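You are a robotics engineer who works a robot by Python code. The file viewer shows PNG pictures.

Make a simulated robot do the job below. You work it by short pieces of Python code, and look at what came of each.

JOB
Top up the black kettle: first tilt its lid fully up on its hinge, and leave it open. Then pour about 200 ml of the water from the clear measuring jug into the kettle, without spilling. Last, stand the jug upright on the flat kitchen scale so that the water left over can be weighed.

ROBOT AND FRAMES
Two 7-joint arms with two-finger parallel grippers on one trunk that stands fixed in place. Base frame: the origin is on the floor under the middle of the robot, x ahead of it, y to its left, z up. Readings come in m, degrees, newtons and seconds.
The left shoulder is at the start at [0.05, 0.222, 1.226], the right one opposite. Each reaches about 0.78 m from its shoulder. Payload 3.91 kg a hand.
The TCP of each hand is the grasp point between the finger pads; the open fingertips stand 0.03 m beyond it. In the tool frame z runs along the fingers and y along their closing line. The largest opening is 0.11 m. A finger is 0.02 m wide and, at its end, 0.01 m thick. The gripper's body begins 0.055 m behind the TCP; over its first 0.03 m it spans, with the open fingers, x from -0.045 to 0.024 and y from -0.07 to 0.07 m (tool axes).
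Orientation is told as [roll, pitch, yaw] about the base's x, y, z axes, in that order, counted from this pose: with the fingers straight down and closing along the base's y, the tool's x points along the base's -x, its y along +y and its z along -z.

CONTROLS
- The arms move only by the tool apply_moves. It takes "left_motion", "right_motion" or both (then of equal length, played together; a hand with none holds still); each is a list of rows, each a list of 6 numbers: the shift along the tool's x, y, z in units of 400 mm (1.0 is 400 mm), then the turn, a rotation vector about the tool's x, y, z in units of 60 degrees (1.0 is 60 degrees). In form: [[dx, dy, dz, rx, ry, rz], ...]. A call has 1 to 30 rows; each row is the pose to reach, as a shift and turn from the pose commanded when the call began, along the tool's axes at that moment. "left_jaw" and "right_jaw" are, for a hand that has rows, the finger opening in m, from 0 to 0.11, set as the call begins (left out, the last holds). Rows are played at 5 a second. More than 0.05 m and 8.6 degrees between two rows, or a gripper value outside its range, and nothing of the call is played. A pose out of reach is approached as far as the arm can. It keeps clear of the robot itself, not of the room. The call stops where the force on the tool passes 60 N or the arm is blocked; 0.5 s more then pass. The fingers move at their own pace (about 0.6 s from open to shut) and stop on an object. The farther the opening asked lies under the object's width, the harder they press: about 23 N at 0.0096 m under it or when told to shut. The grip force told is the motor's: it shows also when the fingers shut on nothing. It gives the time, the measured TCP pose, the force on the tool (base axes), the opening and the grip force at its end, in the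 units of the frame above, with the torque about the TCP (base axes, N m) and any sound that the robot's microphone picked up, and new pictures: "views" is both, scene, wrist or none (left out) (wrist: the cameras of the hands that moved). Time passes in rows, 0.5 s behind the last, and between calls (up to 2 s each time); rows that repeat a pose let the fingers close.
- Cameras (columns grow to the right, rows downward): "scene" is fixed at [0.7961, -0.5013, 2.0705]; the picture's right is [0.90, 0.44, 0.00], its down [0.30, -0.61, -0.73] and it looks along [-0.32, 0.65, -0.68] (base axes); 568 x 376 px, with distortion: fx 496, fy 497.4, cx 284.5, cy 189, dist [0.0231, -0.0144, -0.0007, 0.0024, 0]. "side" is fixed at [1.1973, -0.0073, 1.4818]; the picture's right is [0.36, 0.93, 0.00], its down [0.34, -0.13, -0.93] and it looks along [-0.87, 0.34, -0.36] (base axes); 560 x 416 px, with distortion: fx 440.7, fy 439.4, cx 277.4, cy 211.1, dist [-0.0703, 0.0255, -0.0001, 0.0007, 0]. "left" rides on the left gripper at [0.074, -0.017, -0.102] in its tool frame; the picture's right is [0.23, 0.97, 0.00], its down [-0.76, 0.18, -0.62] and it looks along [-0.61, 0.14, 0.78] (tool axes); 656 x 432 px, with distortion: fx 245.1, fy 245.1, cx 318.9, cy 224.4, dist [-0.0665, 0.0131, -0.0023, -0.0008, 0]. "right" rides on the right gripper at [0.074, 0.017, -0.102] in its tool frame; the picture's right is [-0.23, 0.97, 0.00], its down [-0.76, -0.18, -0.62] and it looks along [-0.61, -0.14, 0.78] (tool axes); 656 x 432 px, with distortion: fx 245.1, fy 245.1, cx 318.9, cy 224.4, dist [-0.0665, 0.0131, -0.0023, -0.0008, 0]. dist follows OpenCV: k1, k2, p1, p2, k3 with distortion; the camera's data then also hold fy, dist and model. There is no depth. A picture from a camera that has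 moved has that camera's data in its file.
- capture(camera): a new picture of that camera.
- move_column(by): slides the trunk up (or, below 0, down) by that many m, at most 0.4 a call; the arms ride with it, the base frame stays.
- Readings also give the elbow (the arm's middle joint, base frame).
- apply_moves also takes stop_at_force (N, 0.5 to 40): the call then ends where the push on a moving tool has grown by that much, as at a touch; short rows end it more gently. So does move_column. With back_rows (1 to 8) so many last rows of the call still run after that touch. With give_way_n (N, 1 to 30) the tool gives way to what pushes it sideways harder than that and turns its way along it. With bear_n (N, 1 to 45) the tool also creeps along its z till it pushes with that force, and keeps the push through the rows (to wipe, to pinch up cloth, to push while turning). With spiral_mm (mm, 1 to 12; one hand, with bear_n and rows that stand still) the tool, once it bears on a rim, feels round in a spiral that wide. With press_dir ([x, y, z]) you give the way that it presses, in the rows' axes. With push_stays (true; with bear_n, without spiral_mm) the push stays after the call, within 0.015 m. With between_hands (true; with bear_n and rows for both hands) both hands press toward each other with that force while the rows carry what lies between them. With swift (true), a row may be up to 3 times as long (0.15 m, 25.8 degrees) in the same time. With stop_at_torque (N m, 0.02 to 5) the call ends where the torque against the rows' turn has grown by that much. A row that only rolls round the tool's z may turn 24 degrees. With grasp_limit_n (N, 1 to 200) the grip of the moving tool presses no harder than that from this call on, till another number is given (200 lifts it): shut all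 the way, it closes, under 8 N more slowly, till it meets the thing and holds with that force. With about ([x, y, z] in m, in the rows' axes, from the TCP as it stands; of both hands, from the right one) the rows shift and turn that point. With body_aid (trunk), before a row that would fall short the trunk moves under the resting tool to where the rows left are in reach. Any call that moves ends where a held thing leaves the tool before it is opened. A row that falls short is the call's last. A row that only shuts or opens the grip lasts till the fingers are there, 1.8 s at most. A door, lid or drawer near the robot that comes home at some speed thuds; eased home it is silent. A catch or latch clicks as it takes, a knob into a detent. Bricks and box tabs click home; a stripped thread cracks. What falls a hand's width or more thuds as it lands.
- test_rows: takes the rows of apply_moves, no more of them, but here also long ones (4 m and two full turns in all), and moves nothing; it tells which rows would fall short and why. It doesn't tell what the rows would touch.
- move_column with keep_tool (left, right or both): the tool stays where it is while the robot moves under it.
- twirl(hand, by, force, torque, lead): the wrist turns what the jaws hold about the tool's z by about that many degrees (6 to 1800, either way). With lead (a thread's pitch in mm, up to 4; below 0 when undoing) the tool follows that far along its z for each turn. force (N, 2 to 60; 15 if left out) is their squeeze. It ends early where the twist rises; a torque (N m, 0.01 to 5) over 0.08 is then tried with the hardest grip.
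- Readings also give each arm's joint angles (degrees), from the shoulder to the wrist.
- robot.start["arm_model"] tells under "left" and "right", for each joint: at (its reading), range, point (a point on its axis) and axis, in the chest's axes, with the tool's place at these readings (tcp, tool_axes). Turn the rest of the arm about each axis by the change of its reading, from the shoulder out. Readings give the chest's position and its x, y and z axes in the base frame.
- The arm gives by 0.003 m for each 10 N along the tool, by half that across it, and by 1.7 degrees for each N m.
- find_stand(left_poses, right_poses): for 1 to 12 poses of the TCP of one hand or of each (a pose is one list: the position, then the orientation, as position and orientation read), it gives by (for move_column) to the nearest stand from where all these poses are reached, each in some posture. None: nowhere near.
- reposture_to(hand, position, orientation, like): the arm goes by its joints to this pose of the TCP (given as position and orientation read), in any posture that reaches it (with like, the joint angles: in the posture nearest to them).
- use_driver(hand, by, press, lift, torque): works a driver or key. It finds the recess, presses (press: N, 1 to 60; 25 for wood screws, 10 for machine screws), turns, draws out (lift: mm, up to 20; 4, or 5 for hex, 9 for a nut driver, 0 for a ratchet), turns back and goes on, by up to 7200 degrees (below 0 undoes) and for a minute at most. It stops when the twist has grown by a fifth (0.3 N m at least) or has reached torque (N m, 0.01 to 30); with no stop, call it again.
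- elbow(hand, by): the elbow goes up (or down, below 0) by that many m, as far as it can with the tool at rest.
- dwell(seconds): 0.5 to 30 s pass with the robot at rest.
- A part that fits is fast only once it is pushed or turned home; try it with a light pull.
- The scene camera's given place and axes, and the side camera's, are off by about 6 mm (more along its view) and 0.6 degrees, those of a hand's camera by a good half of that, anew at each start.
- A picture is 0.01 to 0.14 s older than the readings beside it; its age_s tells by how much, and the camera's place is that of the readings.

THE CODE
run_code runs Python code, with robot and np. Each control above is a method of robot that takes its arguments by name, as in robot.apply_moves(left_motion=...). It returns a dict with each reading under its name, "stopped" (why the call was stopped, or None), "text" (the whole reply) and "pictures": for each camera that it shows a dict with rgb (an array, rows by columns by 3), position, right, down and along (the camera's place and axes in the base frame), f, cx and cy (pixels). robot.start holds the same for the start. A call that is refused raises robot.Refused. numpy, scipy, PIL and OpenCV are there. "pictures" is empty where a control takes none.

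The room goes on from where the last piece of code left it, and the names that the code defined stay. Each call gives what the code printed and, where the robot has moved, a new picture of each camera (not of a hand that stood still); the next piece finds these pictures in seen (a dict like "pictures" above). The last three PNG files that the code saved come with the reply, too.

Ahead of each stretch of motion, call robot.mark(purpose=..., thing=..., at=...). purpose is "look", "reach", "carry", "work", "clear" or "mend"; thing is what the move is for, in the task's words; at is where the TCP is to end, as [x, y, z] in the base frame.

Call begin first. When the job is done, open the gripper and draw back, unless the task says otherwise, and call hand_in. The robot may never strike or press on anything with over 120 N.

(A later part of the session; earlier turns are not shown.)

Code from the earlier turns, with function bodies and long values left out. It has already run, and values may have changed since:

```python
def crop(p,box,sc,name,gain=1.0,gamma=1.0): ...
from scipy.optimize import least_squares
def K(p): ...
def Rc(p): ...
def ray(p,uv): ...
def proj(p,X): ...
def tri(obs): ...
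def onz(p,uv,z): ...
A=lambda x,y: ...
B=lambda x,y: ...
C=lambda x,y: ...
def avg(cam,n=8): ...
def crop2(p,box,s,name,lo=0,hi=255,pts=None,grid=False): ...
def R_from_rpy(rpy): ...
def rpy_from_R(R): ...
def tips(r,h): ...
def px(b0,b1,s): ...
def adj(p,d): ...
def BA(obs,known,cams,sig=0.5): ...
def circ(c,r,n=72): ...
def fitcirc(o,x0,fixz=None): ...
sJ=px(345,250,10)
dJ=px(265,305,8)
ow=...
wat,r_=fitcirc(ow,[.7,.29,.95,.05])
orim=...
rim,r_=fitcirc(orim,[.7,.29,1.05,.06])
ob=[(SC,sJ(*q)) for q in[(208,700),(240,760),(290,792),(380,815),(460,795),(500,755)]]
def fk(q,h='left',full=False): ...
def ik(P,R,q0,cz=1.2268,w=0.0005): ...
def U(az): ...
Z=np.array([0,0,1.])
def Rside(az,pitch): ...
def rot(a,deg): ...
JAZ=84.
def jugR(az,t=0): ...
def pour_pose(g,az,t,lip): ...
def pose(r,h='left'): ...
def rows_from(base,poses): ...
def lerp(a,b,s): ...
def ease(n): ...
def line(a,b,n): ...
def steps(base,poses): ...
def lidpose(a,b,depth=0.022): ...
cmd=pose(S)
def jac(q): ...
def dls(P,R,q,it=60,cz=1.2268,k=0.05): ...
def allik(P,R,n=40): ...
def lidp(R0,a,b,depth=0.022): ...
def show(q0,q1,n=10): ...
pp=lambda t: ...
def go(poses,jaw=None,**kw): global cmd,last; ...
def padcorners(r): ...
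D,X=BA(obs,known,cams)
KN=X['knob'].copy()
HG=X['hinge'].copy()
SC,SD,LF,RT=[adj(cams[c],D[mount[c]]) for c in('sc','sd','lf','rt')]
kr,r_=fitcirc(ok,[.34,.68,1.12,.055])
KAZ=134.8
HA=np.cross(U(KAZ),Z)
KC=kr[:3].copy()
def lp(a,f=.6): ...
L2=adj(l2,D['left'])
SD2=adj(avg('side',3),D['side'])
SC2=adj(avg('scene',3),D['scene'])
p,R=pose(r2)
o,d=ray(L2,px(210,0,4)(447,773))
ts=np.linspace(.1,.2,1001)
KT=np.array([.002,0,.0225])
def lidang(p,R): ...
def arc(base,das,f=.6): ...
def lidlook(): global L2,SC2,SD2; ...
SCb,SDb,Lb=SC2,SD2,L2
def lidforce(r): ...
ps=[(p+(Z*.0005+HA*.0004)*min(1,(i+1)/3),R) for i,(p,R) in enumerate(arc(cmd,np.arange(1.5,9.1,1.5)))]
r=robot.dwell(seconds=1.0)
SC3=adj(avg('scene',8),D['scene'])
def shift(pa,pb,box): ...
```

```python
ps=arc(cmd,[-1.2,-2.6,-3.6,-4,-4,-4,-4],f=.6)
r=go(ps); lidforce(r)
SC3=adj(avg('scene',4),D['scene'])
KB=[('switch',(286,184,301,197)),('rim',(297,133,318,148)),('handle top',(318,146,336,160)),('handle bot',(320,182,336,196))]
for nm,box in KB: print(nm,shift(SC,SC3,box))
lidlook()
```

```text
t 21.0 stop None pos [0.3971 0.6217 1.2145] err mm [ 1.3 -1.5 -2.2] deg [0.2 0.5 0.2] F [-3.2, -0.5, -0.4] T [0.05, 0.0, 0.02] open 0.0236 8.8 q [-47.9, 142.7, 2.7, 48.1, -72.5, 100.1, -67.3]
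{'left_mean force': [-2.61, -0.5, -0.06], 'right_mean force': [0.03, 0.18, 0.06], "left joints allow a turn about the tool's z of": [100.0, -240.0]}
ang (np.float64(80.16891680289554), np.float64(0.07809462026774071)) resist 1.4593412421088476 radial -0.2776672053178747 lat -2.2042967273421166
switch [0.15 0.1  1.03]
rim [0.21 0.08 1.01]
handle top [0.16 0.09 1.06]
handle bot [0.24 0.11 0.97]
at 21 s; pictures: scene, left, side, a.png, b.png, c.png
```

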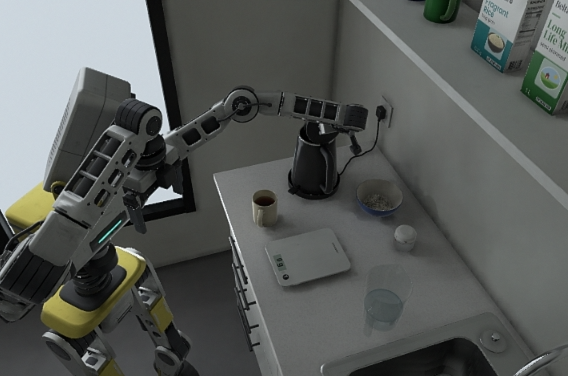

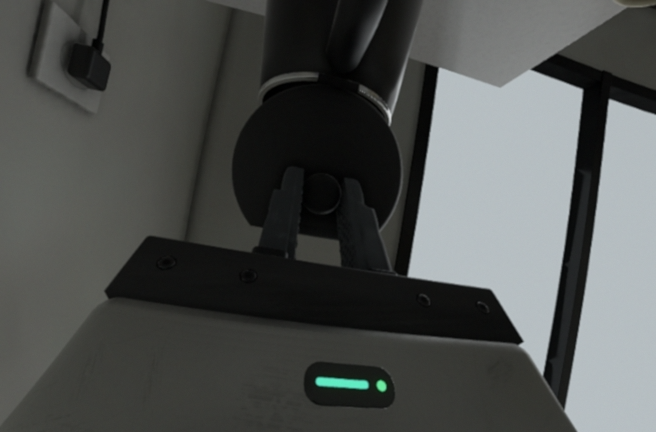

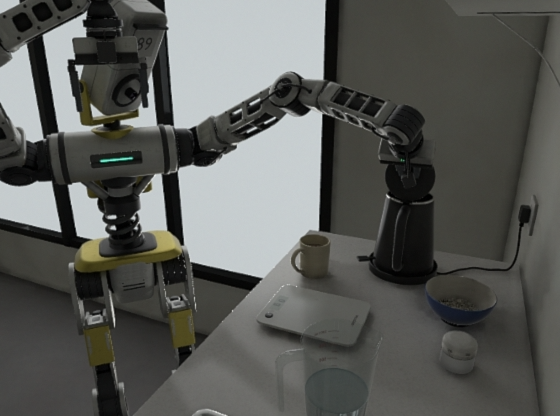

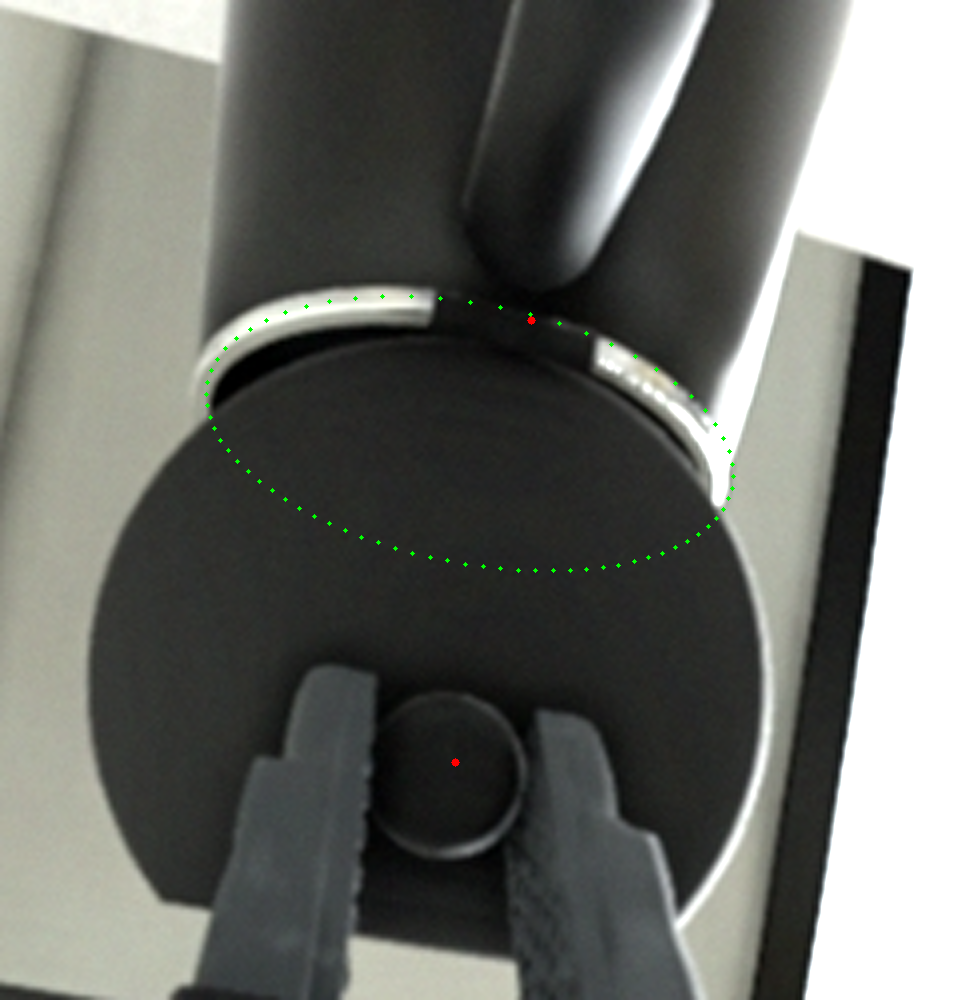

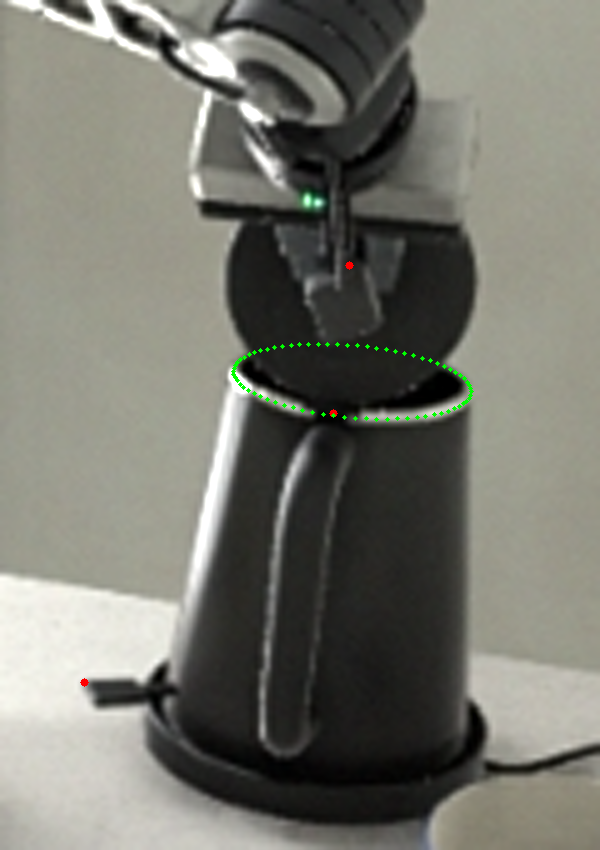

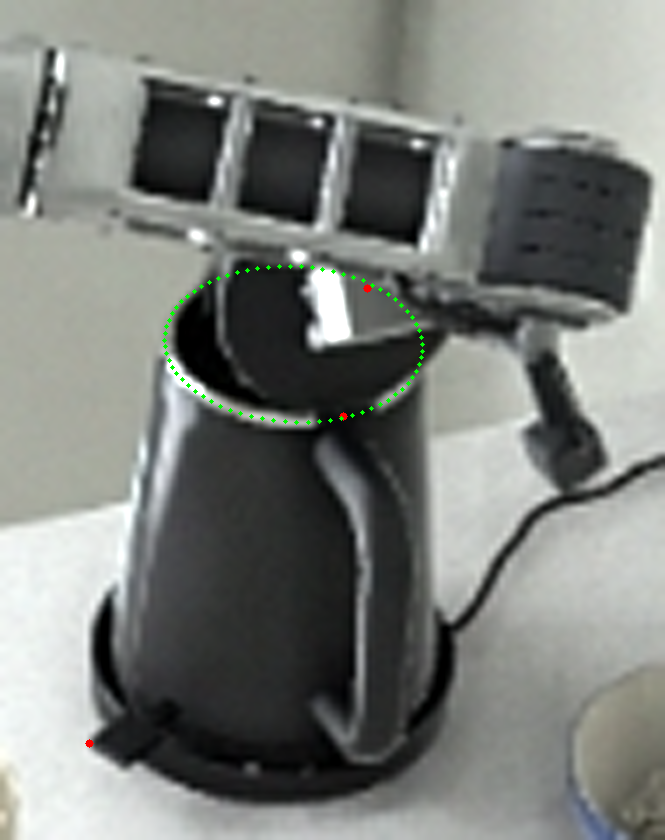

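```python
back=(cmd[0]-cmd[1][:,2]*0.045,cmd[1])
robot.mark(purpose='clear',thing='kettle lid',at=list(map(float,back[0])))
r=go([cmd,cmd]+line(cmd,back,5),jaw=0.11,grasp_limit_n=200)
def lidpts(a=80.2,n=60):
    c=circ([KC[0],KC[1],1.1225],.058,n); u=(c-KC)@U(KAZ); c=c-np.outer(np.clip(u-.0445,0,1),U(KAZ))
    return HG+(c-HG)@rot(HA,a).T
l3=avg('left',3);L2=adj(l3,D['left']); SD2=adj(avg('side',3),D['side']); SC2=adj(avg('scene',3),D['scene'])
pts=[np.array([HG,HG+rot(HA,80.2)@(KN-HG)]),circ(kr,kr[3]),lidpts()]
crop2(L2,(210,0,450,250),4,'a.png',0,90,pts=pts)
crop2(SD2,(340,120,460,290),5,'b.png',0,110,pts=pts)
crop2(SC2,(275,85,370,205),7,'c.png',0,110,pts=pts)
```

```text
t 23.5 stop None pos [0.4224 0.5978 1.2447] err mm [ 2.3 -1.2 -1.3] deg [0.2 0.5 0.1] F [-0.8, -0.7, 0.2] T [-0.02, 0.02, 0.01] open 0.11 0.0 q [-51.9, 147.6, 4.9, 38.8, -70.2, 105.1, -71.7]
{"left joints allow a turn about the tool's z of": [100.0, -240.0]}
at 24 s; pictures: scene, left, side, a.png, b.png, c.png
```

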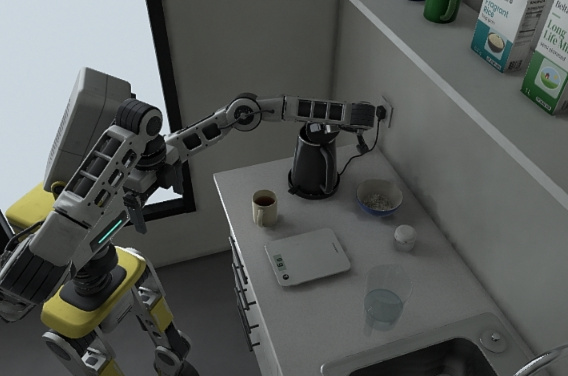

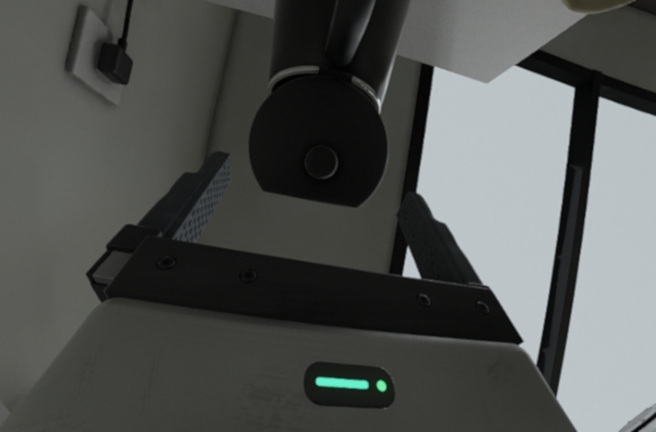

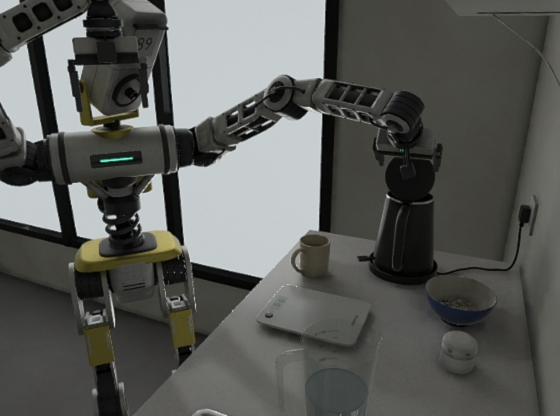

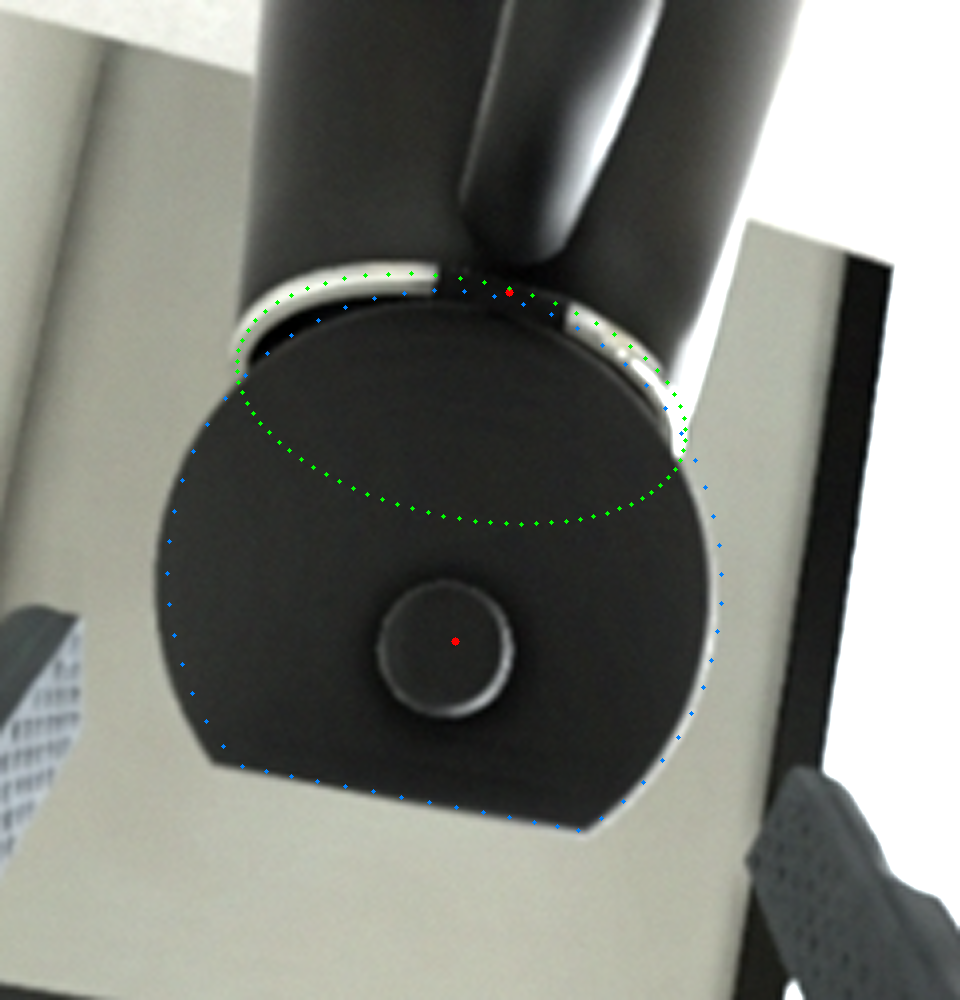

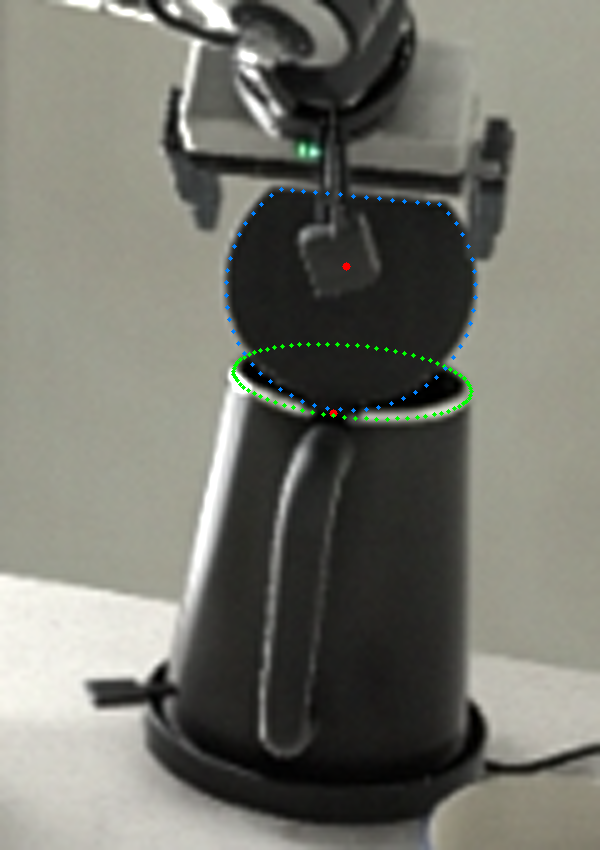

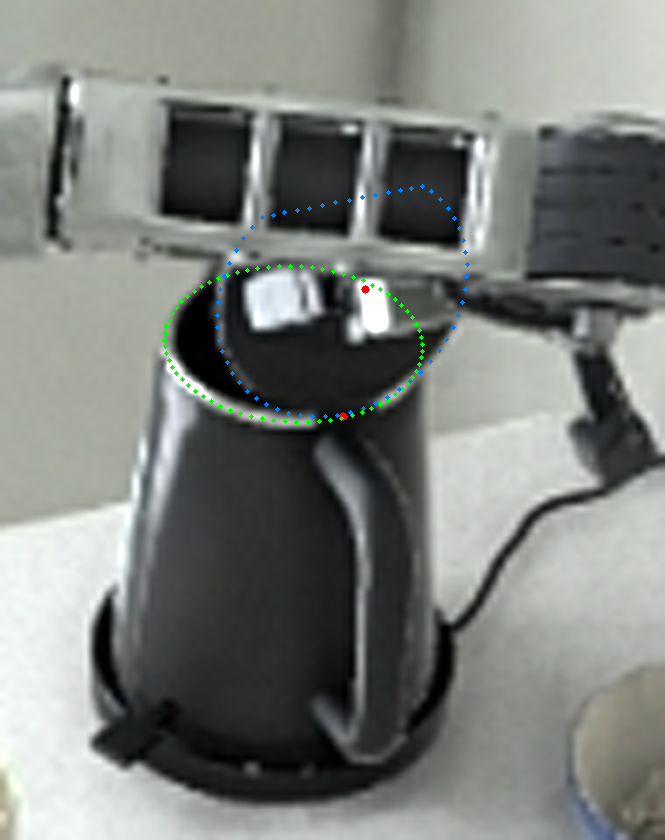

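```python
rep=lambda o:[((SC if p['f']>480 else SD),uv) for p,uv in o]
ow,orim,ob=rep(ow),rep(orim),rep(ob)
wat,_=fitcirc(ow,wat);rim,_=fitcirc(orim,rim);print(wat,rim)
ht=tri([(SC,sJ(228,868)),(SD,dJ(130,852))])[0];print('handle tip',ht,np.degrees(np.arctan2(*(wat[:2]-ht[:2])[::-1])))
ZC=0.909
JC=np.array([wat[0],(wat[1]+rim[1])/2,ZC]); JH=rim[2]-ZC; print(JC,JH)
def jugpts(H=None,Rt=.0595,Rb=.049,sp=.011,n=48):
    H=H or JH; t=np.linspace(-np.pi,np.pi,n,endpoint=False);P=[]
    for h in np.linspace(0,H,16):
        r=Rb+(Rt-Rb)*h/H+sp*np.exp(-(t/.4)**2)*np.clip((h-(H-.035))/.035,0,1)**1.5
        P.append(np.c_[r*np.cos(t),r*np.sin(t),np.full(n,h)])
    for y in(-.01,.01):
        P.append(np.c_[np.full(12,-.099),np.full(12,y),np.linspace(.028,H-.012,12)]);P.append(np.c_[np.linspace(-.099,-.06,5),np.full(5,y),np.full(5,H-.008)])
    return np.vstack(P)
JP=jugpts(); LIP=np.array([.070,0,JH])
def d_cyl(P,c,r0,r1,z0,z1):
    r=r0+(r1-r0)*np.clip((P[:,2]-z0)/(z1-z0),0,1); a=np.linalg.norm(P[:,:2]-np.array(c[:2]),axis=1)-r; b=np.maximum(P[:,2]-z1,z0-P[:,2])
    return np.hypot(np.maximum(a,0),np.maximum(b,0))+np.minimum(np.maximum(a,b),0)
def d_box(P,c,h,az):
    q=np.abs((P-np.array(c))@rot(Z,az))-np.array(h); return np.linalg.norm(np.maximum(q,0),axis=1)+np.minimum(q.max(1),0)
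OB={'kettle':lambda P:np.minimum(d_cyl(P,KC,.078,.06,ZC,1.122),d_cyl(P,KC+U(KAZ)*.06,.003,.021,1.08,1.122)),
'khandle':lambda P:d_box(P,KC-U(KAZ)*.095-Z*.085,[.04,.012,.082],KAZ),
'switch':lambda P:d_cyl(P,[.303,.575],.02,.02,ZC,.952),
'lid':lambda P:np.minimum(d_cyl(HG+(P-HG)@rot(HA,80.2),KC,.058,.058,1.120,1.13),np.linalg.norm(HG+(P-HG)@rot(HA,80.2)-KN,axis=1)-.013),
'mug':lambda P:np.minimum(d_cyl(P,[.264,.453],.041,.042,ZC,1.005),d_cyl(P,[.275,.395],.018,.018,ZC,.995)),
'scale':lambda P:d_box(P,[.454,.364,.919],[.108,.085,.0105],45),
'counter':lambda P:d_box(P,[.78,.22,.45],[.31,.8,.459],45),
'bowl':lambda P:d_cyl(P,[.571,.659],.04,.08,ZC,.975),'timer':lambda P:d_cyl(P,[.688,.552],.035,.035,ZC,.97),
'jug':lambda P:d_cyl(P,JC,.049,.0595,ZC,ZC+JH),
'shelf':lambda P:d_box(P,[.66,.64,1.49],[.105,1.0,.012],45)}
def boxpts(x,y,z,n=4): return np.array(np.meshgrid(np.linspace(*x,n),np.linspace(*y,n*2),np.linspace(*z,n))).reshape(3,-1).T
HP=np.vstack([boxpts((-.024,.024),(-.062,.062),(-.105,-.055)),boxpts((-.047,0),(-.018,.018),(-.095,-.055)),boxpts((.055,.096),(-.04,.005),(-.135,-.095),3)]+[boxpts((-.01,.01),(s*.055,s*.067),(-.06,.03)) for s in(-1,1)])
def armclear(q,cz=1.2272,skip=()):
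    p,R,pts=fk(q,full=True);p=p+Z*cz;pts=pts+Z*cz
    seg=lambda a,b:a+np.linspace(0,1,12)[:,None]*(b-a)
    P=np.vstack([seg(pts[1],pts[3]),seg(pts[3],pts[5]),seg(pts[5],p-R[:,2]*.13),p+HP@R.T]); rr=np.r_[np.full(12,.055),np.full(12,.045),np.full(12,.04),np.zeros(len(HP))]
    d={k:(f(P)-rr).min() for k,f in OB.items() if k not in skip};k=min(d,key=d.get);return k,round(d[k],3)
def grasp(gaz,gp,h=.046,dz=.012):
    Rg=Rside(gaz,gp); Pg=JC+Z*h-Rg[:,2]*dz; return (Pg,Rg),(jugR(JAZ).T@(Pg-JC),jugR(JAZ).T@Rg)
def lipat(a,l,h): return KC+HA*a+U(KAZ)*l+Z*h
def jugclear(az,t,lip):
    Rj=jugR(az,t);P=lip+(JP-LIP)@Rj.T; return round(OB['lid'](P).min(),4),round(OB['kettle'](P).min(),4)
def minbend(P,R,cz):
    W=P-R[:,2]*.19;Sh=np.array([.05,.2222,cz]);d=np.linalg.norm(W-Sh)
    a=np.degrees(np.arccos(np.clip((d*d+.2887**2-.2983**2)/(2*d*.2887),-1,1))); return round(np.degrees(np.arccos((W-Sh)@R[:,2]/d))-a,1),round(d,3)
G,g=grasp(-4,11)
for az in(45,50,55,60):
    for a,l in[(-.02,.02),(-.02,.025),(-.015,.025),(-.025,.02)]:
        lip=lipat(a,l,.032)
        print(az,a,l,[jugclear(az,t,lip) for t in(58,75)],[minbend(*pour_pose(g,az,76,lip),cz) for cz in(1.2272,1.1,1.0)])
```

```text
[0.7092 0.279  0.9595 0.0506] [0.7097 0.2772 1.0553 0.0595]
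handle tip [0.7006 0.1861 0.9378] 84.73100182084133
[0.7092 0.2781 0.909 ] 0.14629991264733055
45 -0.02 0.02 [(np.float64(0.0053), np.float64(0.0187)), (np.float64(0.0023), np.float64(0.0289))] [(np.float64(117.2), np.float64(0.548)), (np.float64(120.8), np.float64(0.559)), (np.float64(136.9), np.float64(0.587))]
45 -0.02 0.025 [(np.float64(0.0102), np.float64(0.0193)), (np.float64(0.0072), np.float64(0.0289))] [(np.float64(118.5), np.float64(0.552)), (np.float64(122.2), np.float64(0.562)), (np.float64(137.3), np.float64(0.59))]
45 -0.015 0.025 [(np.float64(0.0091), np.float64(0.017)), (np.float64(0.0066), np.float64(0.0289))] [(np.float64(119.4), np.float64(0.555)), (np.float64(123.3), np.float64(0.566)), (np.float64(137.0), np.float64(0.594))]
45 -0.025 0.02 [(np.float64(0.0073), np.float64(0.0214)), (np.float64(0.0023), np.float64(0.0289))] [(np.float64(116.5), np.float64(0.545)), (np.float64(119.9), np.float64(0.555)), (np.float64(131.0), np.float64(0.584))]
50 -0.02 0.02 [(np.float64(0.0023), np.float64(0.018)), (np.float64(0.0004), np.float64(0.0289))] [(np.float64(108.2), np.float64(0.53)), (np.float64(111.3), np.float64(0.542)), (np.float64(118.9), np.float64(0.571))]
50 -0.02 0.025 [(np.float64(0.0062), np.float64(0.0184)), (np.float64(0.005), np.float64(0.0289))] [(np.float64(109.4), np.float64(0.534)), (np.float64(112.5), np.float64(0.545)), (np.float64(120.6), np.float64(0.574))]
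50 -0.015 0.025 [(np.float64(0.0056), np.float64(0.0164)), (np.float64(0.0049), np.float64(0.0289))] [(np.float64(110.0), np.float64(0.537)), (np.float64(113.2), np.float64(0.549)), (np.float64(122.1), np.float64(0.577))]
50 -0.025 0.02 [(np.float64(0.0027), np.float64(0.0208)), (np.float64(0.001), np.float64(0.0289))] [(np.float64(107.7), np.float64(0.527)), (np.float64(110.7), np.float64(0.538)), (np.float64(117.7), np.float64(0.567))]
55 -0.02 0.02 [(np.float64(-0.0018), np.float64(0.0173)), (np.float64(-0.001), np.float64(0.0289))] [(np.float64(99.7), np.float64(0.512)), (np.float64(102.5), np.float64(0.524)), (np.float64(108.6), np.float64(0.554))]
55 -0.02 0.025 [(np.float64(0.0031), np.float64(0.0175)), (np.float64(0.0036), np.float64(0.0289))] [(np.float64(100.7), np.float64(0.515)), (np.float64(103.6), np.float64(0.527)), (np.float64(109.9), np.float64(0.557))]
55 -0.015 0.025 [(np.float64(0.002), np.float64(0.0156)), (np.float64(0.0034), np.float64(0.0289))] [(np.float64(101.2), np.float64(0.519)), (np.float64(104.1), np.float64(0.531)), (np.float64(110.8), np.float64(0.56))]
55 -0.025 0.02 [(np.float64(0.0005), np.float64(0.0199)), (np.float64(-0.0004), np.float64(0.0289))] [(np.float64(99.2), np.float64(0.508)), (np.float64(102.0), np.float64(0.52)), (np.float64(107.8), np.float64(0.55))]
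60 -0.02 0.02 [(np.float64(-0.0038), np.float64(0.0167)), (np.float64(-0.003), np.float64(0.0289))] [(np.float64(91.3), np.float64(0.494)), (np.float64(94.0), np.float64(0.506)), (np.float64(99.5), np.float64(0.537))]
60 -0.02 0.025 [(np.float64(0.0001), np.float64(0.0167)), (np.float64(0.0012), np.float64(0.0289))] [(np.float64(92.3), np.float64(0.497)), (np.float64(95.1), np.float64(0.509)), (np.float64(100.7), np.float64(0.54))]
60 -0.015 0.025 [(np.float64(-0.0007), np.float64(0.0143)), (np.float64(0.0006), np.float64(0.0289))] [(np.float64(92.7), np.float64(0.501)), (np.float64(95.5), np.float64(0.513)), (np.float64(101.3), np.float64(0.543))]
60 -0.025 0.02 [(np.float64(-0.0036), np.float64(0.0189)), (np.float64(-0.0016), np.float64(0.0289))] [(np.float64(91.0), np.float64(0.49)), (np.float64(93.7), np.float64(0.502)), (np.float64(99.0), np.float64(0.533))]
at 24 s; pictures: none, as the robot has not moved
```

```python
JAZ=85.
G,g=grasp(-5,11)
def jugR3(az,t,ro): return rot(Z,az)@rot([0,1,0],t)@rot(Z,ro)
def jpose(g,Rj,lip): 
    o=lip-Rj@LIP; return o+Rj@g[0],Rj@g[1]
def jclear(Rj,lip):
    P=lip+(JP-LIP)@Rj.T; return {k:round(float(OB[k](P).min()),4) for k in('lid','kettle','mug','switch')}
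for ro in(-8,8): print(ro,jclear(jugR3(51,70,ro),lipat(-.02,.02,.032)),minbend(*jpose(g,jugR3(51,76,ro),lipat(-.02,.02,.032)),1.2272))
qn=np.array(last['left_joint angles'])
pre=(G[0]-U(-5)*.095+Z*.05,G[1])
qg,e,er=dls(*G,[32,10,0,59,-129,16,-43],k=0);print('grasp',qg.round(),e,armclear(qg,skip=['jug']))
qp,e,er=dls(*pre,qg,k=0);print('pre',pre[0],qp.round(),e,armclear(qp))
def show(q0,q1,n=10):
    a,b=fk(q0)[0],fk(q1)[0];u=(b-a)/np.linalg.norm(b-a)
    for s in np.linspace(0,1,n+1):
        q=q0+(q1-q0)*s;p,R,pts=fk(q,full=True); t=np.clip((p-a)@u,0,np.linalg.norm(b-a))
        print((p+Z*1.2272).round(2),R[:,2].round(2),(pts[3]+Z*1.2272).round(2),(pts[5]+Z*1.2272).round(2),'dev',round(np.linalg.norm(p-a-u*t),2),armclear(q))
show(qn,qp)
ps=[lerp(cmd,pre,s) for s in np.linspace(0,1,9)[1:]]+[G]
print(robot.test_rows(left_motion=rows_from(cmd,ps))['text'])
q=qn
for P,R in ps:
    q,e,er=dls(P,R,q,20); print(P,R[:,2].round(2),q.round(),round(e,4),armclear(q))
```

```text
-8 {'lid': 0.0099, 'kettle': 0.0285, 'mug': 0.1408, 'switch': 0.1825} (np.float64(112.9), np.float64(0.54))
8 {'lid': -0.0037, 'kettle': 0.0268, 'mug': 0.1333, 'switch': 0.1782} (np.float64(101.7), np.float64(0.516))
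grasp [  32.    6.    5.   62. -140.   20.  -38.] 2.9893669801409083e-16 ('counter', np.float64(0.013))
pre [0.6028 0.2874 1.0073] [  16.    2.   13.   97. -151.   39.  -28.] 2.9504581591051765e-16 ('jug', np.float64(0.037))
[0.42 0.6  1.24] [-0.55  0.54 -0.64] [0.26 0.38 1.37] [0.53 0.5  1.37] dev 0.0 ('lid', np.float64(0.044))
[0.36 0.68 1.21] [-0.52  0.48 -0.71] [0.21 0.44 1.36] [0.46 0.59 1.34] dev 0.11 ('lid', np.float64(-0.0))
[0.3  0.72 1.14] [-0.46  0.41 -0.79] [0.15 0.48 1.33] [0.39 0.65 1.29] dev 0.2 ('lid', np.float64(-0.027))
[0.27 0.74 1.06] [-0.35  0.34 -0.87] [0.11 0.51 1.28] [0.34 0.67 1.22] dev 0.28 ('kettle', np.float64(-0.024))
[0.26 0.72 0.97] [-0.2   0.27 -0.94] [0.07 0.52 1.22] [0.3  0.67 1.15] dev 0.34 ('kettle', np.float64(-0.064))
[0.29 0.68 0.89] [-0.    0.19 -0.98] [0.05 0.51 1.15] [0.29 0.64 1.08] dev 0.38 ('kettle', np.float64(-0.066))
[0.35 0.61 0.84] [ 0.23  0.1  -0.97] [0.04 0.48 1.08] [0.3  0.59 1.02] dev 0.37 ('counter', np.float64(-0.114))
[0.42 0.53 0.82] [ 0.47  0.02 -0.88] [0.06 0.44 1.02] [0.33 0.53 0.99] dev 0.32 ('counter', np.float64(-0.132))
[0.49 0.44 0.85] [ 0.7  -0.06 -0.71] [0.08 0.38 0.98] [0.36 0.45 0.98] dev 0.24 ('counter', np.float64(-0.103))
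[0.56 0.36 0.91] [ 0.88 -0.09 -0.47] [0.12 0.31 0.95] [0.39 0.38 1.  ] dev 0.13 ('counter', np.float64(-0.028))
[0.6  0.29 1.01] [ 0.98 -0.09 -0.19] [0.15 0.24 0.95] [0.42 0.3  1.04] dev 0.0 ('jug', np.float64(0.037))
left hand would fall short: row 7, 8, 9 (row 7: joint 1, 5 at its end (1 is at the shoulder); short by 0.012 m and 4.0 degrees; another posture of the arm reaches the last pose; with body_aid the robot looks for a place from which the rows are in reach)
[0.4429 0.5601 1.2161] [-0.37  0.43 -0.83] [-46. 144.  12.  49. -65. 100. -56.] 0.0 ('lid', np.float64(0.065))
[0.4658 0.5211 1.1863] [-0.16  0.31 -0.94] [-41. 139.  18.  61. -62.  90. -41.] 0.0 ('khandle', np.float64(0.074))
[0.4886 0.4822 1.1565] [ 0.08  0.19 -0.98] [-37. 132.  21.  74. -63.  76. -27.] 0.0 ('khandle', np.float64(0.094))
[0.5114 0.4432 1.1266] [ 0.32  0.08 -0.94] [-35. 127.  22.  86. -67.  58. -14.] 0.0 ('khandle', np.float64(0.123))
[0.5343 0.4043 1.0968] [ 0.55 -0.   -0.84] [-36. 124.  19.  96. -78.  37.   4.] 0.0 ('jug', np.float64(0.123))
[0.5571 0.3653 1.067 ] [ 0.74 -0.06 -0.66] [ -44.  123.   21.  102. -121.   20.   51.] 0.0 ('jug', np.float64(0.08))
[0.58   0.3264 1.0371] [ 0.89 -0.09 -0.44] [ -66.  116.   48.  104. -164.   27.   94.] 0.0539 ('jug', np.float64(0.044))
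[0.6028 0.2874 1.0073] [ 0.98 -0.09 -0.19] [ -66.  126.   46.  105. -164.   45.  140.] 0.0805 ('jug', np.float64(0.041))
[0.6974 0.2791 0.9573] [ 0.98 -0.09 -0.19] [ -66.  147.   29.   79. -164.   44.  172.] 0.1708 ('jug', np.float64(0.033))
at 24 s; pictures: scene, side
```

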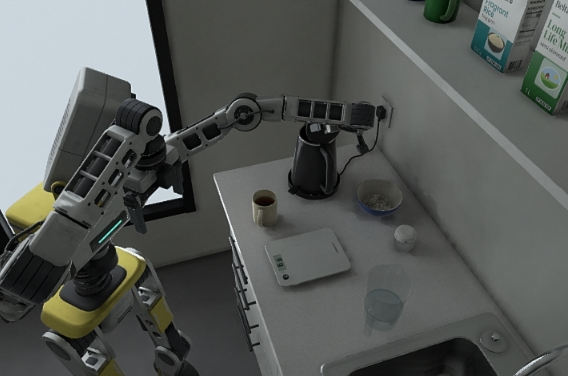

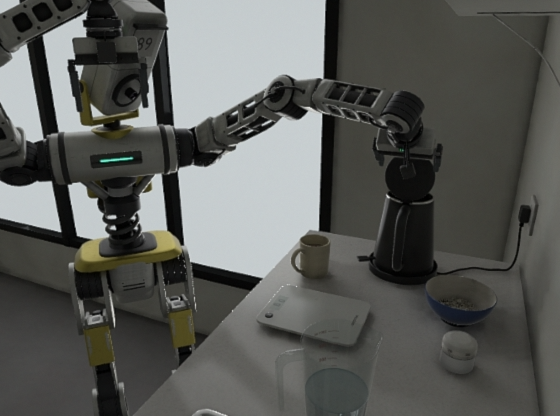

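```python
def evalrep(q0,q1,n=16):
    a,b=fk(q0)[0],fk(q1)[0];u=(b-a)/np.linalg.norm(b-a);dev=0;zl=9;cl=('',9)
    for s in np.linspace(0,1,n+1):
        q=q0+(q1-q0)*s;p,R=fk(q); t=np.clip((p-a)@u,0,np.linalg.norm(b-a)); dev=max(dev,np.linalg.norm(p-a-u*t)); zl=min(zl,p[2]); c=armclear(q)
        if c[1]<cl[1] and s<.95: cl=c
    return round(dev,3),round(min(a[2],b[2])-zl,3),cl
for Mp in([.50,.42,1.18],[.50,.38,1.2],[.53,.42,1.2],[.46,.42,1.2]):
  for Mpit,Maz in((45,0),(25,0),(35,-20)):
    M=(np.array(Mp),Rside(Maz,Mpit)); q=qn; w=0
    for s in np.linspace(0,1,9)[1:]:
        q,e,er=dls(*lerp(cmd,M,s),q,14,k=.02); w=max(w,e)
    out=[]
    for Np in([.56,.29,1.10],[.56,.29,1.15]):
        N=(np.array(Np),G[1]); qN,e,er=dls(*N,qp,k=0.01)
        out.append((qN.round().tolist(),evalrep(q,qN)))
    print(Mp,Mpit,Maz,q.round(),round(w,3),out)
```

```text
[0.5, 0.42, 1.18] 45 0 [ -8. 119.   3. 106. -83.  35.  28.] 0.0 [([18.0, 3.0, 15.0, 115.0, -157.0, 58.0, -18.0], (np.float64(0.046), np.float64(0.002), ('mug', np.float64(0.018)))), ([25.0, 6.0, 14.0, 118.0, -159.0, 67.0, -13.0], (np.float64(0.041), np.float64(0.019), ('mug', np.float64(0.022))))]
[0.5, 0.42, 1.18] 25 0 [  14.  101.  -14.  116. -126.   30.   52.] 0.0 [([18.0, 3.0, 15.0, 115.0, -157.0, 58.0, -18.0], (np.float64(0.025), np.float64(-0.0), ('mug', np.float64(0.023)))), ([25.0, 6.0, 14.0, 118.0, -159.0, 67.0, -13.0], (np.float64(0.021), np.float64(0.0), ('mug', np.float64(0.022))))]
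[0.5, 0.42, 1.18] 35 -20 [ -0.  96.   7. 102. -74.  41. -11.] 0.0 [([18.0, 3.0, 15.0, 115.0, -157.0, 58.0, -18.0], (np.float64(0.04), np.float64(0.004), ('mug', np.float64(0.015)))), ([25.0, 6.0, 14.0, 118.0, -159.0, 67.0, -13.0], (np.float64(0.042), np.float64(0.024), ('mug', np.float64(0.019))))]
[0.5, 0.38, 1.2] 45 0 [ -9. 126.   6. 110. -83.  35.  36.] 0.0 [([18.0, 3.0, 15.0, 115.0, -157.0, 58.0, -18.0], (np.float64(0.059), np.float64(-0.0), ('mug', np.float64(0.02)))), ([25.0, 6.0, 14.0, 118.0, -159.0, 67.0, -13.0], (np.float64(0.051), np.float64(0.007), ('mug', np.float64(0.024))))]
[0.5, 0.38, 1.2] 25 0 [  -0.  107.    2.  121. -130.   34.   64.] 0.0 [([18.0, 3.0, 15.0, 115.0, -157.0, 58.0, -18.0], (np.float64(0.036), np.float64(-0.0), ('mug', np.float64(0.026)))), ([25.0, 6.0, 14.0, 118.0, -159.0, 67.0, -13.0], (np.float64(0.029), np.float64(0.0), ('counter', np.float64(0.026))))]
[0.5, 0.38, 1.2] 35 -20 [ -4. 105.   9. 107. -74.  35.  -1.] 0.0 [([18.0, 3.0, 15.0, 115.0, -157.0, 58.0, -18.0], (np.float64(0.048), np.float64(-0.0), ('mug', np.float64(0.019)))), ([25.0, 6.0, 14.0, 118.0, -159.0, 67.0, -13.0], (np.float64(0.044), np.float64(0.009), ('mug', np.float64(0.023))))]
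[0.53, 0.42, 1.2] 45 0 [-16. 124.  10.  99. -74.  35.  23.] 0.0 [([18.0, 3.0, 15.0, 115.0, -157.0, 58.0, -18.0], (np.float64(0.092), np.float64(0.018), ('mug', np.float64(0.015)))), ([25.0, 6.0, 14.0, 118.0, -159.0, 67.0, -13.0], (np.float64(0.082), np.float64(0.037), ('mug', np.float64(0.02))))]
[0.53, 0.42, 1.2] 25 0 [  -8.  110.    4.  110. -123.   24.   57.] 0.0 [([18.0, 3.0, 15.0, 115.0, -157.0, 58.0, -18.0], (np.float64(0.053), np.float64(0.0), ('mug', np.float64(0.02)))), ([25.0, 6.0, 14.0, 118.0, -159.0, 67.0, -13.0], (np.float64(0.042), np.float64(0.007), ('mug', np.float64(0.023))))]
[0.53, 0.42, 1.2] 35 -20 [-18. 107.  19.  95. -60.  35. -17.] 0.0 [([18.0, 3.0, 15.0, 115.0, -157.0, 58.0, -18.0], (np.float64(0.101), np.float64(0.03), ('mug', np.float64(0.01)))), ([25.0, 6.0, 14.0, 118.0, -159.0, 67.0, -13.0], (np.float64(0.093), np.float64(0.051), ('mug', np.float64(0.017))))]
[0.46, 0.42, 1.2] 45 0 [ 11. 114.  -6. 113. -85.  44.  27.] 0.0 [([18.0, 3.0, 15.0, 115.0, -157.0, 58.0, -18.0], (np.float64(0.016), np.float64(-0.0), ('mug', np.float64(0.023)))), ([25.0, 6.0, 14.0, 118.0, -159.0, 67.0, -13.0], (np.float64(0.014), np.float64(0.0), ('mug', np.float64(0.022))))]
[0.46, 0.42, 1.2] 25 0 [  37.  108.  -35.  123. -121.   29.   50.] 0.0 [([18.0, 3.0, 15.0, 115.0, -157.0, 58.0, -18.0], (np.float64(0.089), np.float64(-0.0), ('mug', np.float64(0.016)))), ([25.0, 6.0, 14.0, 118.0, -159.0, 67.0, -13.0], (np.float64(0.073), np.float64(0.0), ('mug', np.float64(0.005))))]
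[0.46, 0.42, 1.2] 35 -20 [ 34. 104. -28. 109. -66.  39. -13.] 0.0 [([18.0, 3.0, 15.0, 115.0, -157.0, 58.0, -18.0], (np.float64(0.062), np.float64(-0.0), ('mug', np.float64(0.018)))), ([25.0, 6.0, 14.0, 118.0, -159.0, 67.0, -13.0], (np.float64(0.043), np.float64(0.0), ('mug', np.float64(0.006))))]
at 24 s; pictures: none, as the robot has not moved
```

```python
def trap(n,f=.25):
    t=(np.arange(n)+.5)/n; v=np.sin(np.pi/2*np.clip(np.minimum(t,1-t)/f,0,1)); s=np.cumsum(v); return s/s[-1]
M=(np.array([.49,.38,1.21]),Rside(-8,32))
ps=[lerp(cmd,M,s) for s in trap(18)]; print(steps(cmd,ps))
q=qn;cl=[]
for P,R in ps:
    q,e,er=dls(P,R,q,12,k=.02); cl.append(armclear(q)[1])
print(np.array(cl)); t=robot.test_rows(left_motion=rows_from(cmd,ps))['text'];print(t)
if min(cl)>.035 and t.startswith('every'):
    robot.mark(purpose='reach',thing='clear measuring jug',at=list(map(float,G[0])))
    r=go(ps); qM=np.array(r['left_joint angles']); print(r['left_elbow'],r['chest position'])
    for Np in([.56,.29,1.10],[.53,.29,1.10],[.52,.28,1.14],[.54,.27,1.12],[.56,.28,1.06]):
        N=(np.array(Np),G[1]); qN,e,er=dls(*N,qp,k=0.01)
        print(Np,qN.round().tolist(),evalrep(qM,qN),(fk(qN,full=True)[2][3]+Z*1.2272).round(3))
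```

```text
(np.float64(0.01576730074337422), np.float64(7.571192721844239))
[0.045 0.05  0.055 0.057 0.064 0.073 0.085 0.096 0.109 0.114 0.121 0.13  0.14  0.151 0.158 0.163 0.165 0.166]
every row is in reach
t 27.4 stop None pos [0.49   0.3783 1.2071] err mm [ 0.  -1.7 -2.9] deg [ 0.4  0.3 -0.1] F [0.5, -0.2, 0.6] T [0.01, 0.01, -0.02] open 0.11 0.0 q [4.9, 106.6, 0.9, 116.3, -99.1, 34.5, 31.5]
{"left joints allow a turn about the tool's z of": [290.0, -140.0]}
[0.062, 0.5085, 1.3138] [0.0002, -0.0005, 1.2273]
[0.56, 0.29, 1.1] [18.0, 3.0, 15.0, 115.0, -157.0, 58.0, -18.0] (np.float64(0.025), np.float64(-0.0), ('mug', np.float64(0.024))) [0.161 0.245 0.951]
[0.53, 0.29, 1.1] [14.0, 3.0, 16.0, 122.0, -156.0, 60.0, -17.0] (np.float64(0.012), np.float64(0.0), ('counter', np.float64(0.03))) [0.139 0.245 0.943]
[0.52, 0.28, 1.14] [18.0, 4.0, 14.0, 127.0, -159.0, 69.0, -13.0] (np.float64(0.013), np.float64(0.0), ('counter', np.float64(0.027))) [0.161 0.247 0.951]
[0.54, 0.27, 1.12] [18.0, 1.0, 13.0, 122.0, -161.0, 63.0, -15.0] (np.float64(0.02), np.float64(-0.0), ('counter', np.float64(0.028))) [0.16  0.233 0.95 ]
[0.56, 0.28, 1.06] [14.0, 1.0, 14.0, 113.0, -157.0, 51.0, -22.0] (np.float64(0.03), np.float64(0.0), ('mug', np.float64(0.019))) [0.139 0.231 0.943]
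at 27 s; pictures: scene, left, side
```

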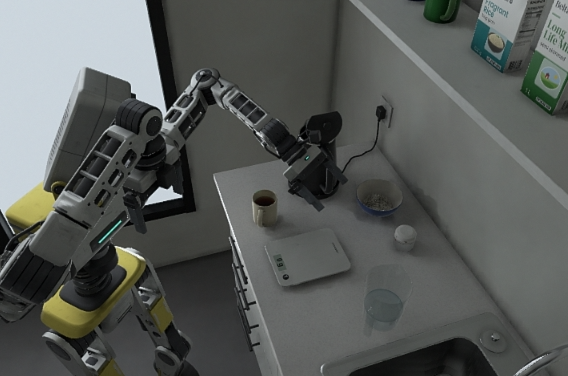

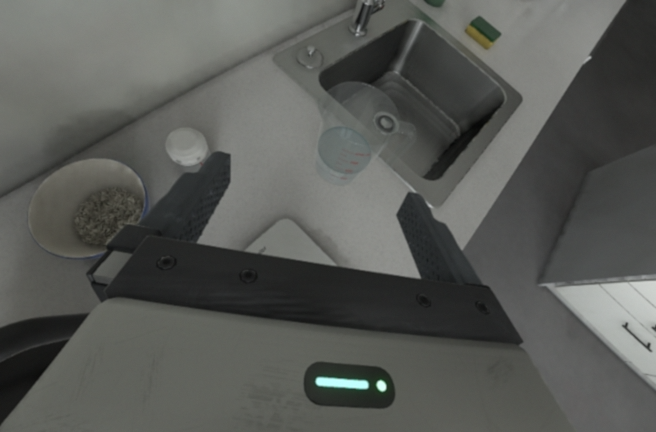

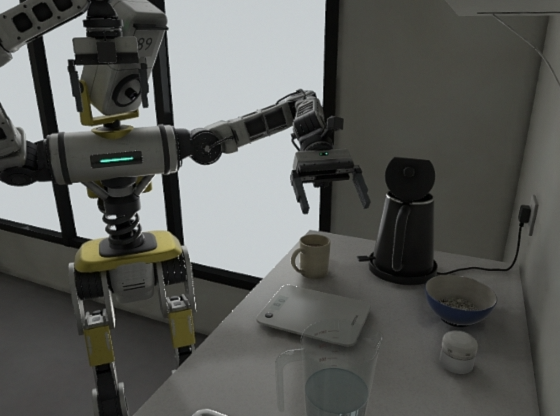

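```python
l4=avg('left',6); r4=last; sc4=avg('scene',6); sd4=avg('side',6)
N=(np.array([.54,.30,1.10]),Rside(-8,12)); qN,e,er=dls(*N,[12,6,12,120,-152,58,-20],k=0)
print(qN.round(1),e,evalrep(qM,qN),rpy_from_R(N[1]))
r=robot.reposture_to(hand='left',position=list(map(float,N[0])),orientation=list(map(float,rpy_from_R(N[1]))),like=list(map(float,qN)))
print(r['text']); last=r; cmd=N
crop2(adj(l4,D['left']),(295,65,425,195),8,'a.png',30,150,pts=[circ(wat,wat[3]),circ(rim,rim[3])])
```

```text
[  15.4    8.3   16.2  118.3 -149.9   60.8  -17.8] 1.4946834900704541e-16 (np.float64(0.015), np.float64(0.0), ('mug', np.float64(0.027))) [ -0.  78. 172.]
time: 29.8
left_position: [0.5413, 0.3006, 1.0992]
left_orientation: [0.2, 78.1, 172.5]
left_ft_force: [-1.1, 0.6, 1.0]
left_wrist_torque: [-0.04, -0.03, 0.03]
left_opening: 0.11
left_finger_force: 0.2
left_joint angles: [16.1, 56.7, -17.5, 118.4, -163.1, 38.1, 44.2]
left_elbow: [0.1164, 0.468, 1.0687]
right_position: [0.2781, 0.0054, 1.3952]
right_orientation: [0.1, 0.0, 0.0]
right_ft_force: [0.5, -0.2, 0.5]
right_wrist_torque: [-0.02, 0.01, 0.0]
right_opening: 0.1102
right_finger_force: 0.0
right_joint angles: [137.9, 8.6, -76.2, 77.1, -43.7, 115.1, -94.5]
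right_elbow: [0.2455, -0.2475, 1.4528]
trunk travel left (down, up): [-0.469, 0.013]
chest position: [0.0002, -0.0006, 1.2272]
chest axes: [[1.0, 0.0, 0.0], [0.0, 1.0, 0.0], [0.0, 0.0, 1.0]]
at 30 s; pictures: scene, left, side, a.png
```

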